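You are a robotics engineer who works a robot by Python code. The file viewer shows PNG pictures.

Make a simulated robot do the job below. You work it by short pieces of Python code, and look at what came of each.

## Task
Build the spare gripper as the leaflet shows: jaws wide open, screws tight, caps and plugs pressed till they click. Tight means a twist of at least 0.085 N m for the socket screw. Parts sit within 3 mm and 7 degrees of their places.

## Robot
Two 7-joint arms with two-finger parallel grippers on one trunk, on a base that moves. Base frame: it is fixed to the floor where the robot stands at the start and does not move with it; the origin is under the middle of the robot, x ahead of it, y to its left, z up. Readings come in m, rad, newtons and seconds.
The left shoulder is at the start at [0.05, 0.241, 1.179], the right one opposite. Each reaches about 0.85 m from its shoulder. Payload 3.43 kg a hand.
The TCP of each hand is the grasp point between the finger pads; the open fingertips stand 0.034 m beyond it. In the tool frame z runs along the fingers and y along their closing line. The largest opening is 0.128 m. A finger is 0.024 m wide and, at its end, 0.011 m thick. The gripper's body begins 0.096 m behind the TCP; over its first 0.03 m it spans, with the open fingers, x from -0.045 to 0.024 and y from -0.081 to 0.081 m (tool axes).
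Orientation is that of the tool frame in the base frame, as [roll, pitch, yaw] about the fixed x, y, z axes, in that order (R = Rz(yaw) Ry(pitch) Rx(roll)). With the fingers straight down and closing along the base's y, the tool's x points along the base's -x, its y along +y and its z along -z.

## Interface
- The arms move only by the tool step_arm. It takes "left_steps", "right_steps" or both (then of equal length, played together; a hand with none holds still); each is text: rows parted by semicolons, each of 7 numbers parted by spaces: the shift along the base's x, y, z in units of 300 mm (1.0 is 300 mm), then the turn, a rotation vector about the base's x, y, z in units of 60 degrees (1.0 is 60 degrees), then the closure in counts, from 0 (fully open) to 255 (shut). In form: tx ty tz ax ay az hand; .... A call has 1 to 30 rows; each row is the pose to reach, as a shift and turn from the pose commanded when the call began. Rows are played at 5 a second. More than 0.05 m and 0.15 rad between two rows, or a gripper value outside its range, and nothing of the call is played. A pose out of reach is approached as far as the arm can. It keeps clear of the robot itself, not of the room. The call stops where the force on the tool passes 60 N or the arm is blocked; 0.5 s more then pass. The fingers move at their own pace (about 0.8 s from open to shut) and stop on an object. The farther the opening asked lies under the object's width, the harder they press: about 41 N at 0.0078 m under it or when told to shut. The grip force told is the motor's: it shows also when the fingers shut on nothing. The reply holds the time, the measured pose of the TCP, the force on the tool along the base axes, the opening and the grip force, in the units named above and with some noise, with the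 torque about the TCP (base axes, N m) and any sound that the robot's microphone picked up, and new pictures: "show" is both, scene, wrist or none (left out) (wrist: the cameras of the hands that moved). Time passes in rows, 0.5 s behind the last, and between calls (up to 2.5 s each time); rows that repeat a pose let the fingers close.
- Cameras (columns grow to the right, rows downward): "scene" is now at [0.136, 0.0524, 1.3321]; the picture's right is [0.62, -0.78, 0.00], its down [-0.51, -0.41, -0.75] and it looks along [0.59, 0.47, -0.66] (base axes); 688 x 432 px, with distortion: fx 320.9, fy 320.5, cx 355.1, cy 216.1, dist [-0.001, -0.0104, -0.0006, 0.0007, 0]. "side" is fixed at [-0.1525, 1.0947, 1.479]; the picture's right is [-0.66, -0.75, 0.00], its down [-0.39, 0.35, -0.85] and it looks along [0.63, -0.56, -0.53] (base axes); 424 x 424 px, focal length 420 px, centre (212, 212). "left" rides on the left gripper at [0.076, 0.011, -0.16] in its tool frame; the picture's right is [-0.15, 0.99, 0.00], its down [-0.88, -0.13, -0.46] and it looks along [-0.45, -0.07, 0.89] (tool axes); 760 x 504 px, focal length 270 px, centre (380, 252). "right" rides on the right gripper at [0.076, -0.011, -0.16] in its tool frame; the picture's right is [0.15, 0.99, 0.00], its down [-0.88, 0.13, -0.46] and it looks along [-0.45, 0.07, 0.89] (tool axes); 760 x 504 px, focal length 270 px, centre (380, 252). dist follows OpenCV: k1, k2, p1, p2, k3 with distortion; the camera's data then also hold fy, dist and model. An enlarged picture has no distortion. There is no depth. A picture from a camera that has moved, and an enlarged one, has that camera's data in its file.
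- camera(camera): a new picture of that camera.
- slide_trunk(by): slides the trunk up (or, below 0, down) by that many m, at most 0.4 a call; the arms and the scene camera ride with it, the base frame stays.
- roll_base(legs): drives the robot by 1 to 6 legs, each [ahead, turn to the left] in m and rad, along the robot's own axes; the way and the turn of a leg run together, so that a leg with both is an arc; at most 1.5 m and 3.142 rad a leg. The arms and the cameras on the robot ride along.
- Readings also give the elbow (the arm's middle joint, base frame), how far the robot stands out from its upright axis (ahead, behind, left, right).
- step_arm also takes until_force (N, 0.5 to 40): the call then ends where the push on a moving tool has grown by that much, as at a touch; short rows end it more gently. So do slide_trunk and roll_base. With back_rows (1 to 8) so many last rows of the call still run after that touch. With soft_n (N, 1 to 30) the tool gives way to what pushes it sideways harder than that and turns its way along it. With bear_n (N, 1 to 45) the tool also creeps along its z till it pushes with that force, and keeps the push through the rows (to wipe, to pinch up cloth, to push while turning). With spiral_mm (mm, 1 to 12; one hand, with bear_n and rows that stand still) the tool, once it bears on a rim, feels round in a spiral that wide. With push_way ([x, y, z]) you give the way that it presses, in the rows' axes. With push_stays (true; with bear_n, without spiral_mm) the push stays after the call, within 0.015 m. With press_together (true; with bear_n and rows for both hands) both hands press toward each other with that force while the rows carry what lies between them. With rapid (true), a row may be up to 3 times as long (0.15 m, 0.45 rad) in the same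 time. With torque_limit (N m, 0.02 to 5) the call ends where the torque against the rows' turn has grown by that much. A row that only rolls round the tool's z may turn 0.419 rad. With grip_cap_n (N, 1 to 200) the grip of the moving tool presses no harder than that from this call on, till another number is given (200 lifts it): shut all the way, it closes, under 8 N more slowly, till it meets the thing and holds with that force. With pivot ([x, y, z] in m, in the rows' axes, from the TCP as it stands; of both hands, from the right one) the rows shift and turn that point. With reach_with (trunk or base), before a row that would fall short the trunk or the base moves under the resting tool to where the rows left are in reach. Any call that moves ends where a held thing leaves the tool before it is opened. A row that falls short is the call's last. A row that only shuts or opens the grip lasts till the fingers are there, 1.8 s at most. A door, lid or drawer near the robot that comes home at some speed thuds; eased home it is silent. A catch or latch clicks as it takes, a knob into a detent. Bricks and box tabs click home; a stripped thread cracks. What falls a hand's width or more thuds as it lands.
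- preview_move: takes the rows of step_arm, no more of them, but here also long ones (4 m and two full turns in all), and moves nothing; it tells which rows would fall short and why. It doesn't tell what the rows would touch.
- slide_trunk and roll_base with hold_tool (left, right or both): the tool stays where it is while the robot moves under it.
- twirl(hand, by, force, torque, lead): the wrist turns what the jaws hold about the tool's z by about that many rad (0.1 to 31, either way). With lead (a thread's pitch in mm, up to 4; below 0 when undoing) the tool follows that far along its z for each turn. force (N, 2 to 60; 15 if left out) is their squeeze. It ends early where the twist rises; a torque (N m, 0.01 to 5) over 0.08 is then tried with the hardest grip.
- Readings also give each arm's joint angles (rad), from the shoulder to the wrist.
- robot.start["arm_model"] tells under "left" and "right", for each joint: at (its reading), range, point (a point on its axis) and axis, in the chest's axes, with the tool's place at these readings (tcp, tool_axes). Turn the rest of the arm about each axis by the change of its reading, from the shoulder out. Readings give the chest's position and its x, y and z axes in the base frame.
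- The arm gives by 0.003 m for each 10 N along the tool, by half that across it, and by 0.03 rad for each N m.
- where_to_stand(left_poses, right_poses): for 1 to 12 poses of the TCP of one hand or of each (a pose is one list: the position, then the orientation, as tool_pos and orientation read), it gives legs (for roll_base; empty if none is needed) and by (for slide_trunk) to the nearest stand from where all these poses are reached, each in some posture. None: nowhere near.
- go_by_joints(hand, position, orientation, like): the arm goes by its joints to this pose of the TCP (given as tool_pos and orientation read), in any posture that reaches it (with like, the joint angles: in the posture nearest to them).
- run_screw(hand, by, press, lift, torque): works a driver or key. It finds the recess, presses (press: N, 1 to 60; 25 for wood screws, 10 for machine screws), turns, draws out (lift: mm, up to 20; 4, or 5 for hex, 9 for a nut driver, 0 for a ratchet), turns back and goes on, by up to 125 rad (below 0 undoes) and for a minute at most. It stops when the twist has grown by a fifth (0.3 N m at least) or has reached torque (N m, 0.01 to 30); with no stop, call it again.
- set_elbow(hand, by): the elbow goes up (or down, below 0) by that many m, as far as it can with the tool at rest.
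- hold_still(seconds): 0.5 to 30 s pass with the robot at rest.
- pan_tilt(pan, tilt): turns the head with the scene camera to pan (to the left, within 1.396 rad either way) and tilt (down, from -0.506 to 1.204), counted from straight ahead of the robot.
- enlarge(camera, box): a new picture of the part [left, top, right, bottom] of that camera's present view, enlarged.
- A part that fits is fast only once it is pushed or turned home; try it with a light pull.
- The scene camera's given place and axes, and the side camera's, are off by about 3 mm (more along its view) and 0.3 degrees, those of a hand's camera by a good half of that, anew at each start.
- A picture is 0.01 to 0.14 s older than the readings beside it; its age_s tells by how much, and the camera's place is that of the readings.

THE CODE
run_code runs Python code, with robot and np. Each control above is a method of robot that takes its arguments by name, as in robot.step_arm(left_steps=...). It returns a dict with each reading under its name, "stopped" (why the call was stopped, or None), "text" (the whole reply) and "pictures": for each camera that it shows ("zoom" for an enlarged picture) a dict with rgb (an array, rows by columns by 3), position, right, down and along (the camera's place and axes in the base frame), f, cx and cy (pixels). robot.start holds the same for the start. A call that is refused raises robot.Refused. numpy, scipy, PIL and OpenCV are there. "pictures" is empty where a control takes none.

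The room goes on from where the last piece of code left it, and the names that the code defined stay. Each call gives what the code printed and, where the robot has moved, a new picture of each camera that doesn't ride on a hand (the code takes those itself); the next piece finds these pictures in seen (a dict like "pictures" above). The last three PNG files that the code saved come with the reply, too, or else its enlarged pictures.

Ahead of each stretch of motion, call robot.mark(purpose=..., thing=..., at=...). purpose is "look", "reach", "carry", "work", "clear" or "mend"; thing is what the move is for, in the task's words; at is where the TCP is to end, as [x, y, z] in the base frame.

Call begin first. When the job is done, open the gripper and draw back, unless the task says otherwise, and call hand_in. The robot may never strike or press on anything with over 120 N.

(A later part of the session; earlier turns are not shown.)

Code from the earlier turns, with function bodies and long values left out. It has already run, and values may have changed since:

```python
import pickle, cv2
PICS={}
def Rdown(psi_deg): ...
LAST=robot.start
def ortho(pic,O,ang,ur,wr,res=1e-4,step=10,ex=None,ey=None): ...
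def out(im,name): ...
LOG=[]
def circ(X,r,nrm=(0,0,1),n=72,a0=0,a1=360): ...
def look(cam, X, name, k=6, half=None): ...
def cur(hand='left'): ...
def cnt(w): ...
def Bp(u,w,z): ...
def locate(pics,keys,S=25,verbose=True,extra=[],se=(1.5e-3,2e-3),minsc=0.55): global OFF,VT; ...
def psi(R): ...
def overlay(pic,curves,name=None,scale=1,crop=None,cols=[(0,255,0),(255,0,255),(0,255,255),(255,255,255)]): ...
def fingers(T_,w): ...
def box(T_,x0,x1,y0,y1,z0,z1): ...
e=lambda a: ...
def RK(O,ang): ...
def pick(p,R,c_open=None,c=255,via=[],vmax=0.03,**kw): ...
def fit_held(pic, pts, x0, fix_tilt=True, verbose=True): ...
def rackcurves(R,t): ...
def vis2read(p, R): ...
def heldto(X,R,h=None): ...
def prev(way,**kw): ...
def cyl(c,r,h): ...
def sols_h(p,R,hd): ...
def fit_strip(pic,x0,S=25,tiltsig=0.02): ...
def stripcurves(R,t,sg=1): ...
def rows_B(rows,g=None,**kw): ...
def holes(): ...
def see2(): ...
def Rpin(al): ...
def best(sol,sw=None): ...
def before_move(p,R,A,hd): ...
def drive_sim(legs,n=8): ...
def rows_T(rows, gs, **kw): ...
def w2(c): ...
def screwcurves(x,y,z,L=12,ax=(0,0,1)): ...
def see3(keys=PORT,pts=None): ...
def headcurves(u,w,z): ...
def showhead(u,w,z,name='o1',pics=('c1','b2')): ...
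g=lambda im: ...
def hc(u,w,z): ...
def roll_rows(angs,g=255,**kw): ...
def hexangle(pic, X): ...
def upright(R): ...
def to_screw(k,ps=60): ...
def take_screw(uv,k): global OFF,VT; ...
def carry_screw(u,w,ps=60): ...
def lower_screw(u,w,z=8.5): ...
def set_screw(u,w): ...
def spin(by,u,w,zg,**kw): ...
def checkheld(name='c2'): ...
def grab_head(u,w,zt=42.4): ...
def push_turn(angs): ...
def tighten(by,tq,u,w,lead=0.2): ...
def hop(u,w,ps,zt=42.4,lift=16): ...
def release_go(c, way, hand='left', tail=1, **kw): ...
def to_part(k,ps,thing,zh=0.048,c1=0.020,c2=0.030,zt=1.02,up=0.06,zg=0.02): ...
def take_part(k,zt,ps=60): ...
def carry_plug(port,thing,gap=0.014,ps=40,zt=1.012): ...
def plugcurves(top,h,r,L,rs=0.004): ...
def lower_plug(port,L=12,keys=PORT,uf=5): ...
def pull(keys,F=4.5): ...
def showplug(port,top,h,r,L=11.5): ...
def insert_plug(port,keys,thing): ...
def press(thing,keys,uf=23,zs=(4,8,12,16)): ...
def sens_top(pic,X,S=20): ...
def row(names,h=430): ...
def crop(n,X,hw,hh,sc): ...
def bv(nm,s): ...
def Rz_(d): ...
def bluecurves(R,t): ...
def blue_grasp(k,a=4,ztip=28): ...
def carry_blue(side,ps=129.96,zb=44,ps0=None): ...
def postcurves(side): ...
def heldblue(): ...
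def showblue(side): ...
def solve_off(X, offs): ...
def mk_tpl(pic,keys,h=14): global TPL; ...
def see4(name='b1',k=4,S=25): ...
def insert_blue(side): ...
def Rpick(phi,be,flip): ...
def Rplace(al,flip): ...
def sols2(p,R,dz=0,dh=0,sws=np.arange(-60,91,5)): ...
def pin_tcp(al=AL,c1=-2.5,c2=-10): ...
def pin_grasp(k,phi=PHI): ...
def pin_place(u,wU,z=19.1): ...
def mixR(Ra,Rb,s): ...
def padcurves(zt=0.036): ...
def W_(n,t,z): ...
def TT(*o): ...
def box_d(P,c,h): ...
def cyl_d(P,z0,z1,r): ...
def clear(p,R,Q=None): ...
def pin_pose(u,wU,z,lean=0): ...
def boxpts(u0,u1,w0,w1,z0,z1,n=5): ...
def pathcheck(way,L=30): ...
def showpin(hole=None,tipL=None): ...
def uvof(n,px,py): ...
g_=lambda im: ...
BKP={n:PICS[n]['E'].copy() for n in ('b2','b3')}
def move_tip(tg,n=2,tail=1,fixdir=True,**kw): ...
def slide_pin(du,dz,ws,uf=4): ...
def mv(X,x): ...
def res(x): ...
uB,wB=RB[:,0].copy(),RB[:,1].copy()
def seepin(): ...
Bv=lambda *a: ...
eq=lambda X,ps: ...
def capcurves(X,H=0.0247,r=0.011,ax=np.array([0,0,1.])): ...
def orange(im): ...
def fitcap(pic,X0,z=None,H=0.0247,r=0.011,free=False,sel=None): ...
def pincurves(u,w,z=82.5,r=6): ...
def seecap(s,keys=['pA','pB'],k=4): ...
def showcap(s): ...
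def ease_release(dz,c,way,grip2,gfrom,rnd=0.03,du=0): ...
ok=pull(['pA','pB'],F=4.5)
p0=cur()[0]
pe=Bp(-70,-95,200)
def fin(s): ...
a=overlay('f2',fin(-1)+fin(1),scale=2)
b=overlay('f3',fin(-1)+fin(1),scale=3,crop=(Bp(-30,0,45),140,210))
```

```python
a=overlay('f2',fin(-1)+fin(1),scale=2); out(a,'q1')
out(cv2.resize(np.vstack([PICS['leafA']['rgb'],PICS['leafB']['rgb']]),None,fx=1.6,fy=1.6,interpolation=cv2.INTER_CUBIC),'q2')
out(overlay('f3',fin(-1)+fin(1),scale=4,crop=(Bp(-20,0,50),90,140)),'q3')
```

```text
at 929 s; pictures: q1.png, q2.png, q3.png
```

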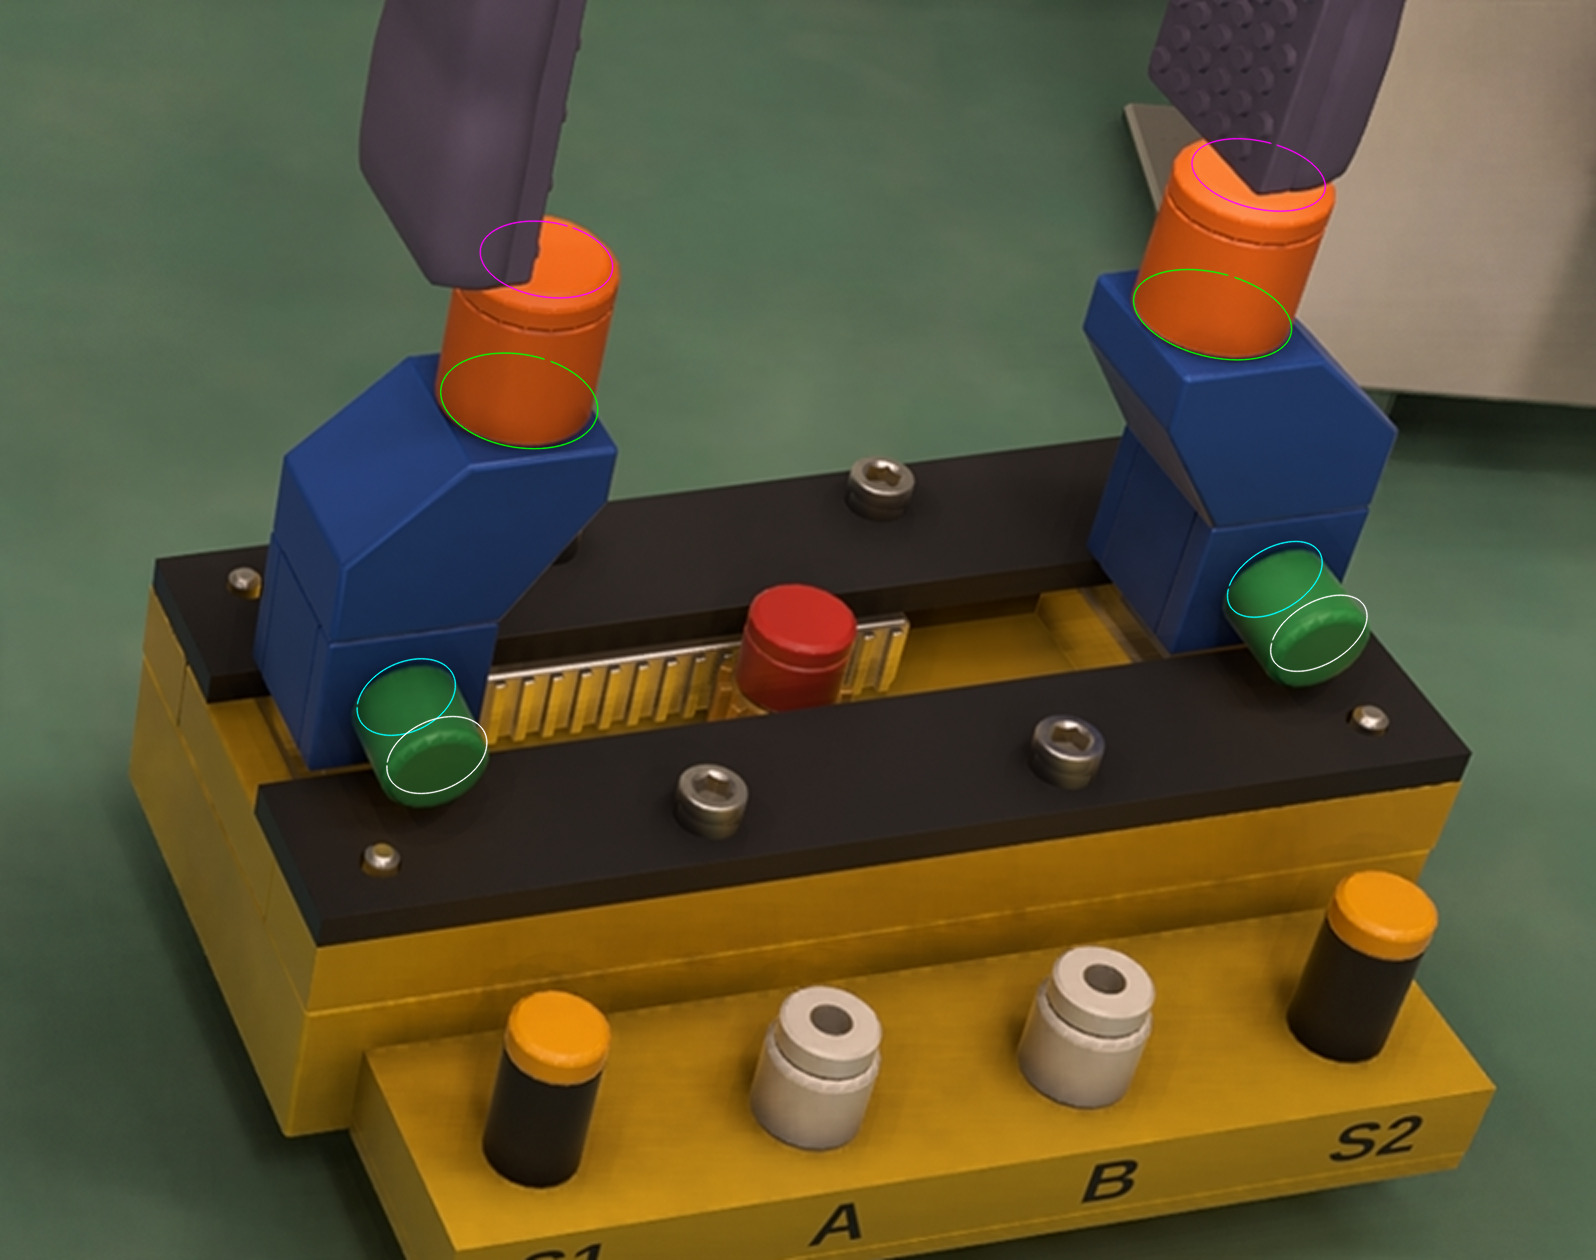

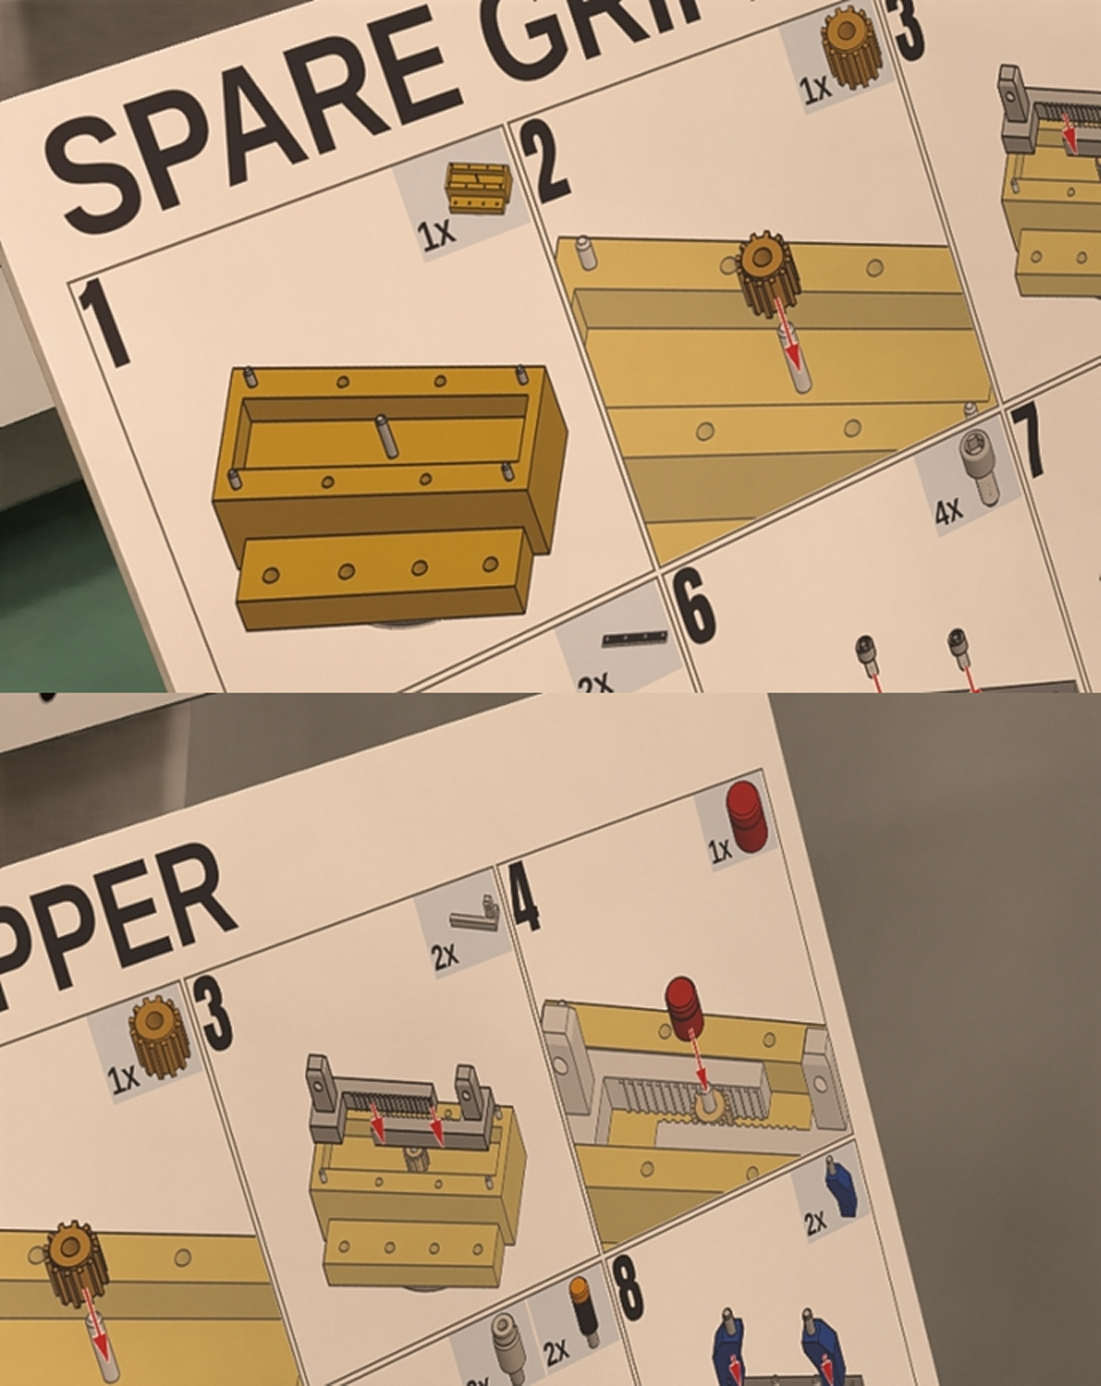

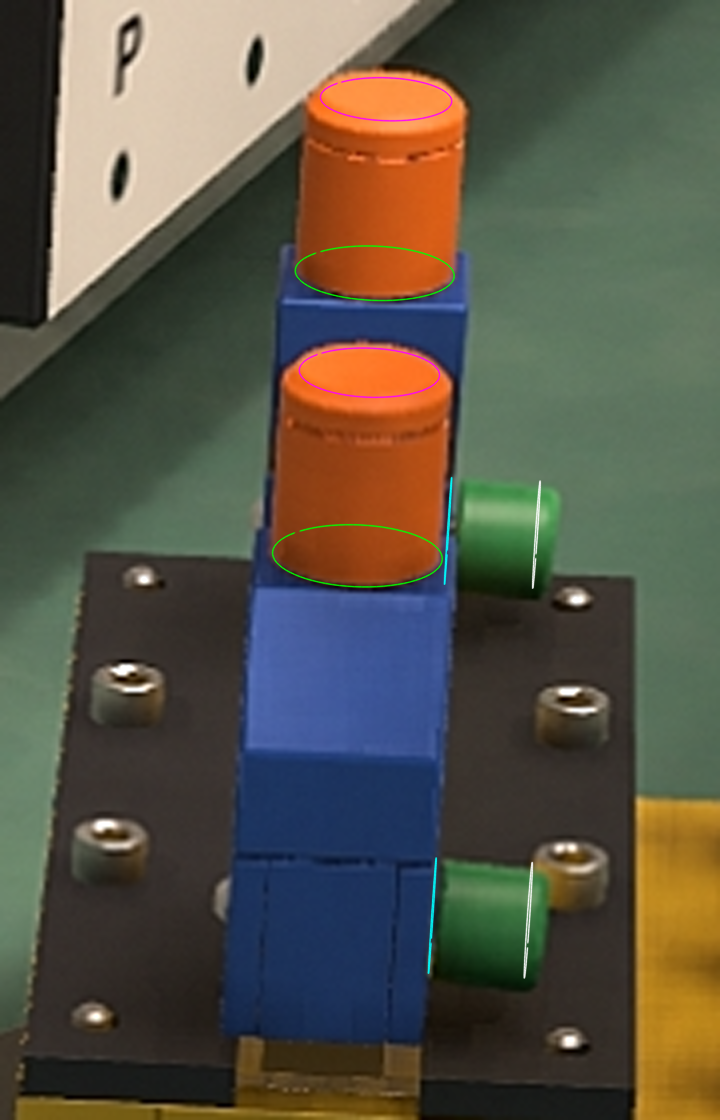

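```python
acc=[]
for i in range(6):
    p=look('side',Bp(69,-5,20),'g3',k=6); acc.append(p['rgb'].astype(np.float32))
PICS['g3']['rgb']=np.mean(acc,0).astype(np.uint8); PICS['g3']['E']=BKP['b3']
ims=[ortho('g3',Bp(s*69.3,0,20.4),0,(-22,34),(-16,16),res=0.6e-4,step=5,ex=-wB,ey=np.array([0,0,1.])) for s in (1,-1)]
out(np.vstack(ims),'q1')
ims=[ortho('f2',Bp(s*69.3,0,20.4),0,(-20,20),(-35,0),res=0.6e-4,step=5,ex=uB,ey=wB) for s in (-1,1)]
out(np.hstack(ims),'q2')
a=PICS['leaf']['rgb'][175:400,270:520]; out(cv2.resize(a,None,fx=5,fy=5,interpolation=cv2.INTER_CUBIC),'q3')
```

```text
at 929 s; pictures: q1.png, q2.png, q3.png
```

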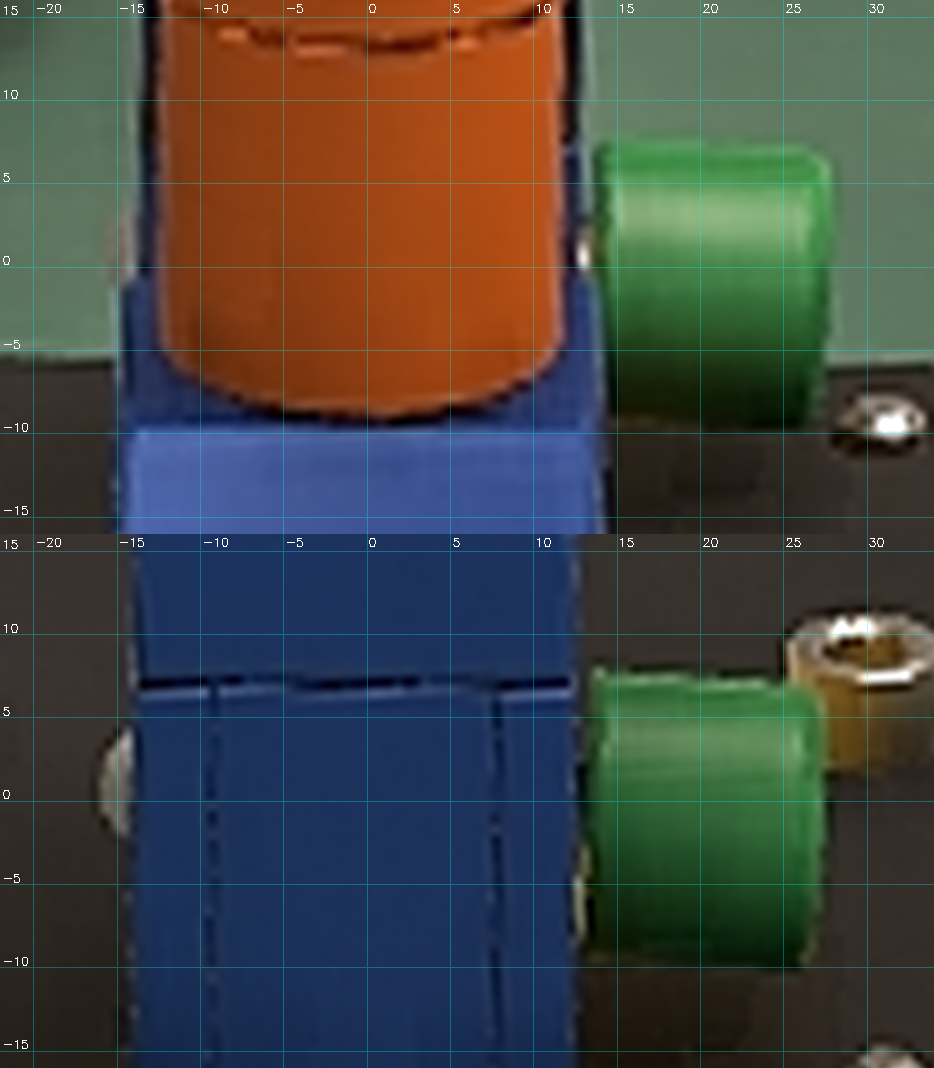

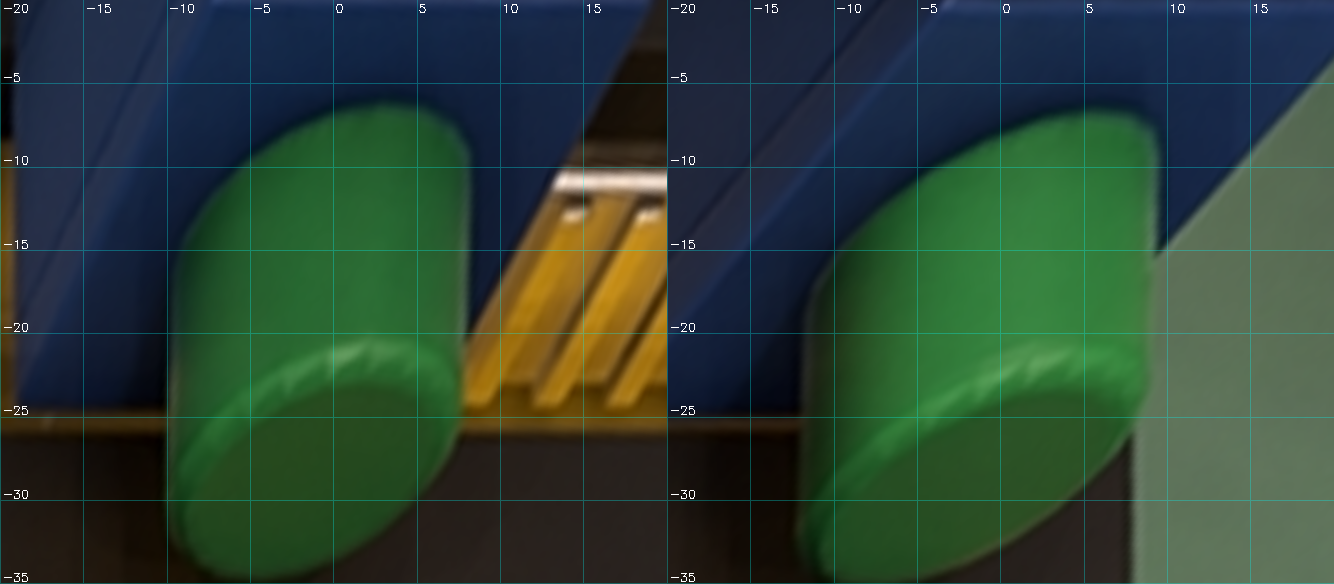

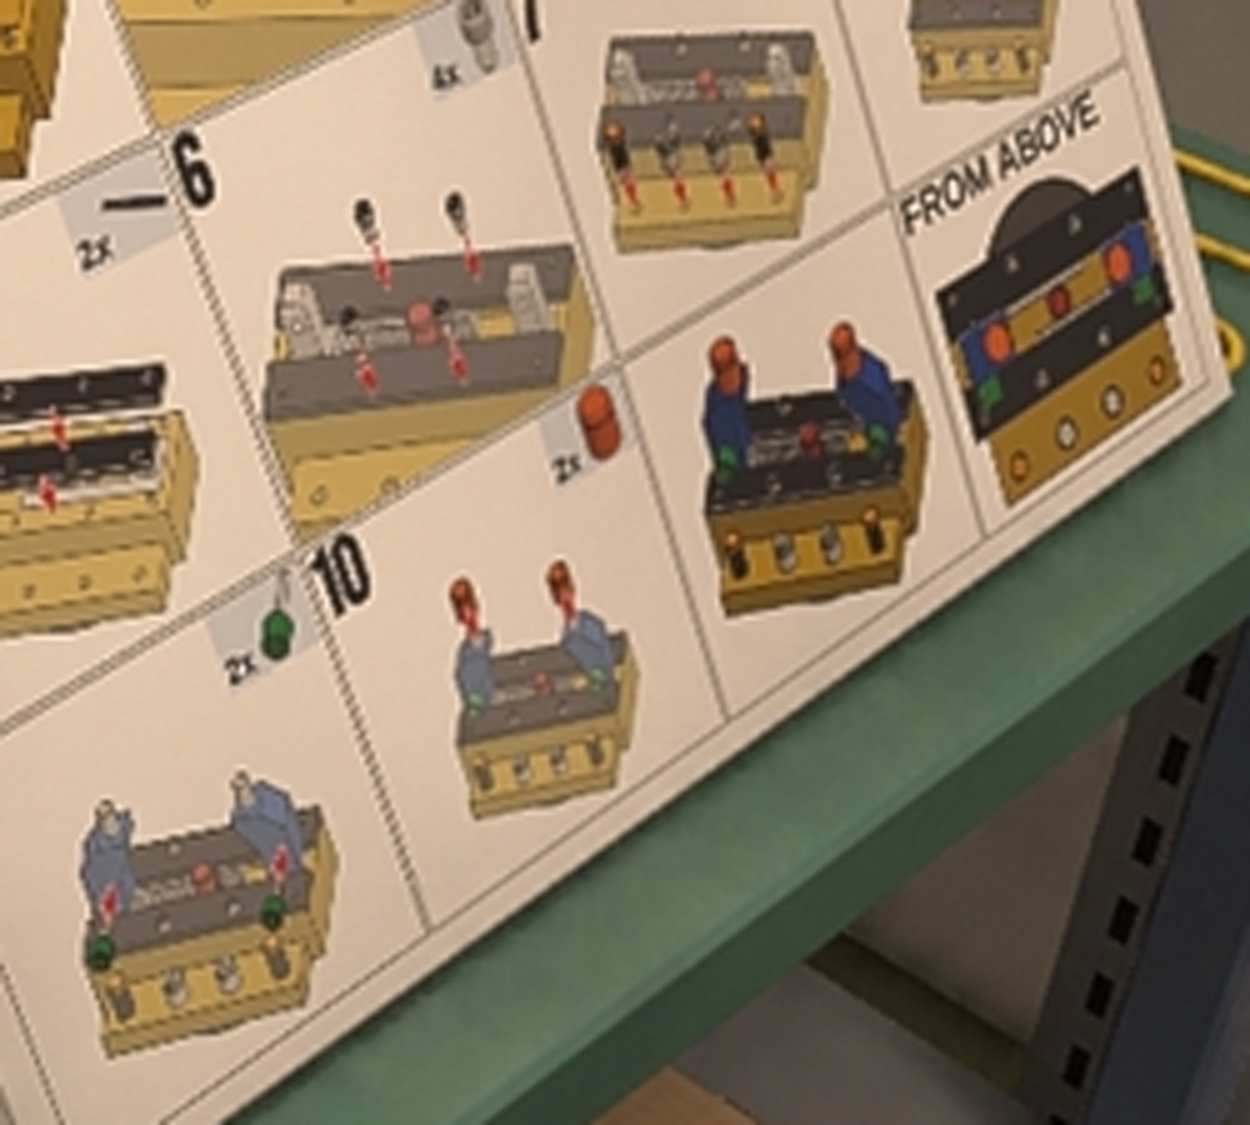

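```python
a=robot.start['pictures']['side']['rgb']; b=robot.camera(camera='side')['pictures']['side']['rgb']
out(cv2.resize(np.hstack([a,b]),None,fx=2.2,fy=2.2,interpolation=cv2.INTER_CUBIC),'q1')
print(LAST['left_tool_pos'],LAST['left_width'],LAST['right_tool_pos'],LAST['right_width'])
print([(l['t'],l['heard']) for l in LOG if l.get('heard')])
print('max force',max((round(float(np.linalg.norm(l['left_force'])),1),l['t']) for l in LOG))
```

```text
[0.5904, 0.0835, 1.1277] 0.0794 [0.252, -0.3373, 1.088] 0.128
[(105.7, 'snap'), (775.2, 'snap'), (790.0, 'snap'), (806.4, 'snap'), (822.0, 'snap'), (905.6, 'snap'), (925.4, 'snap')]
max force (25.7, 106.2)
at 929 s; pictures: q1.png
```

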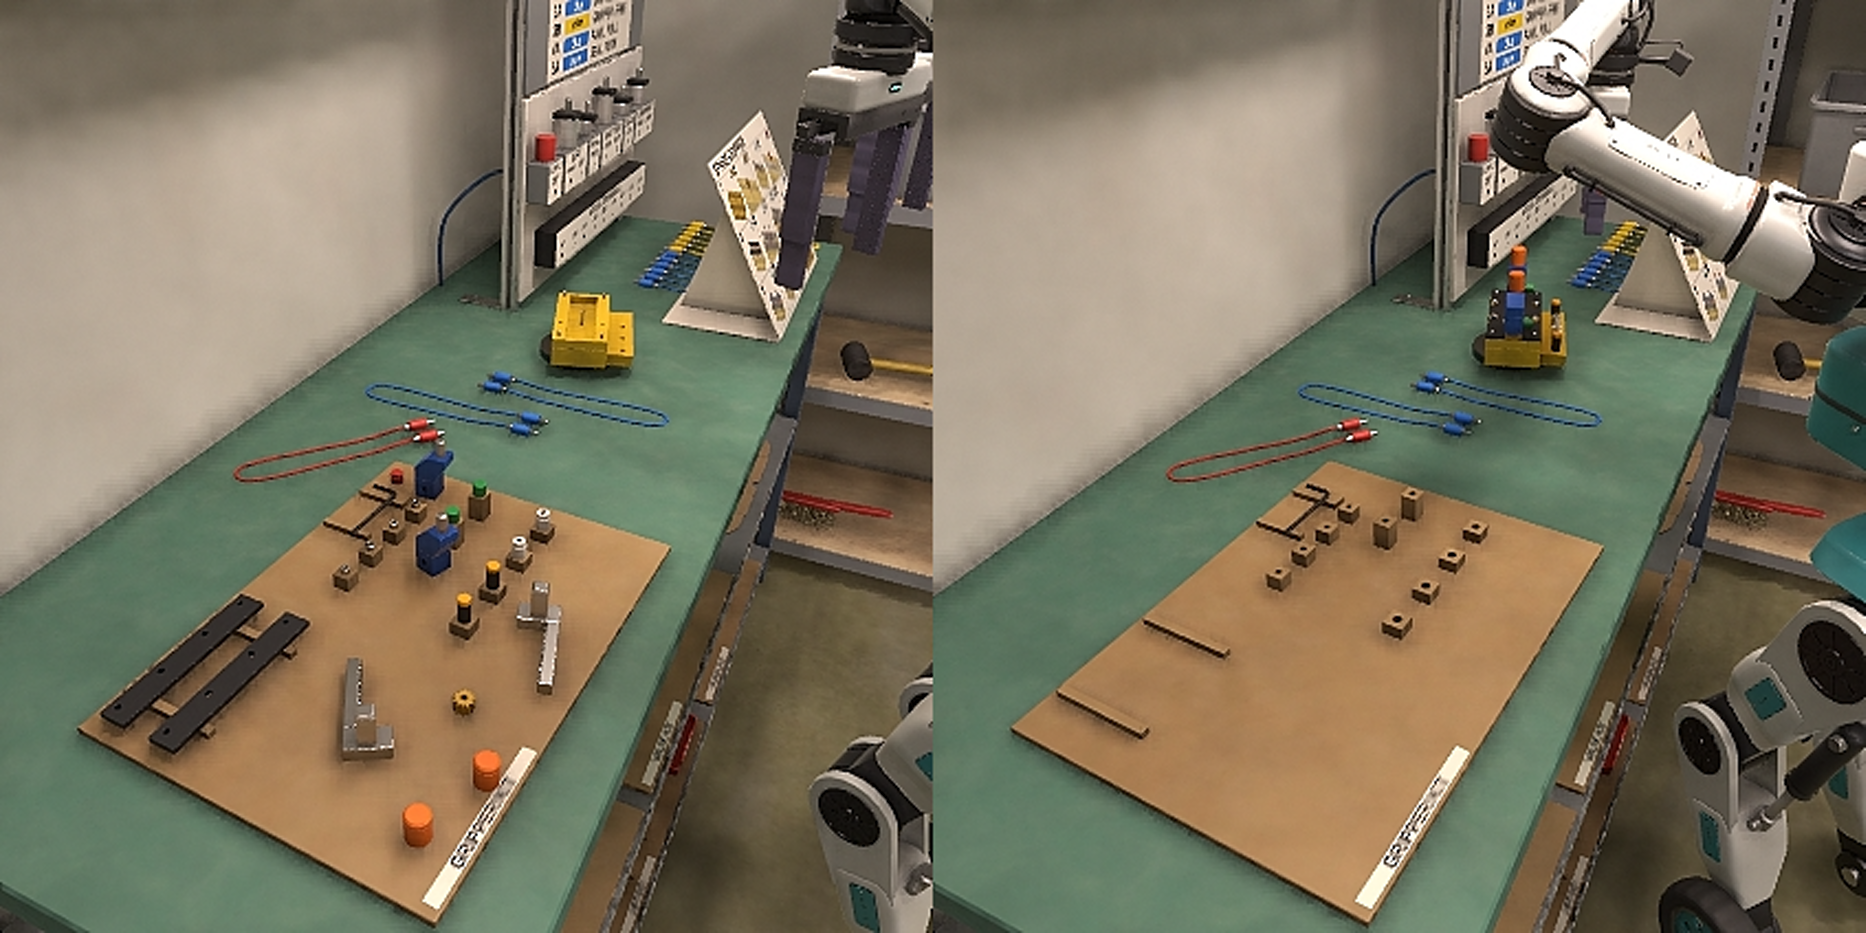

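Request:
hand_in()

```text
Handed in.
```

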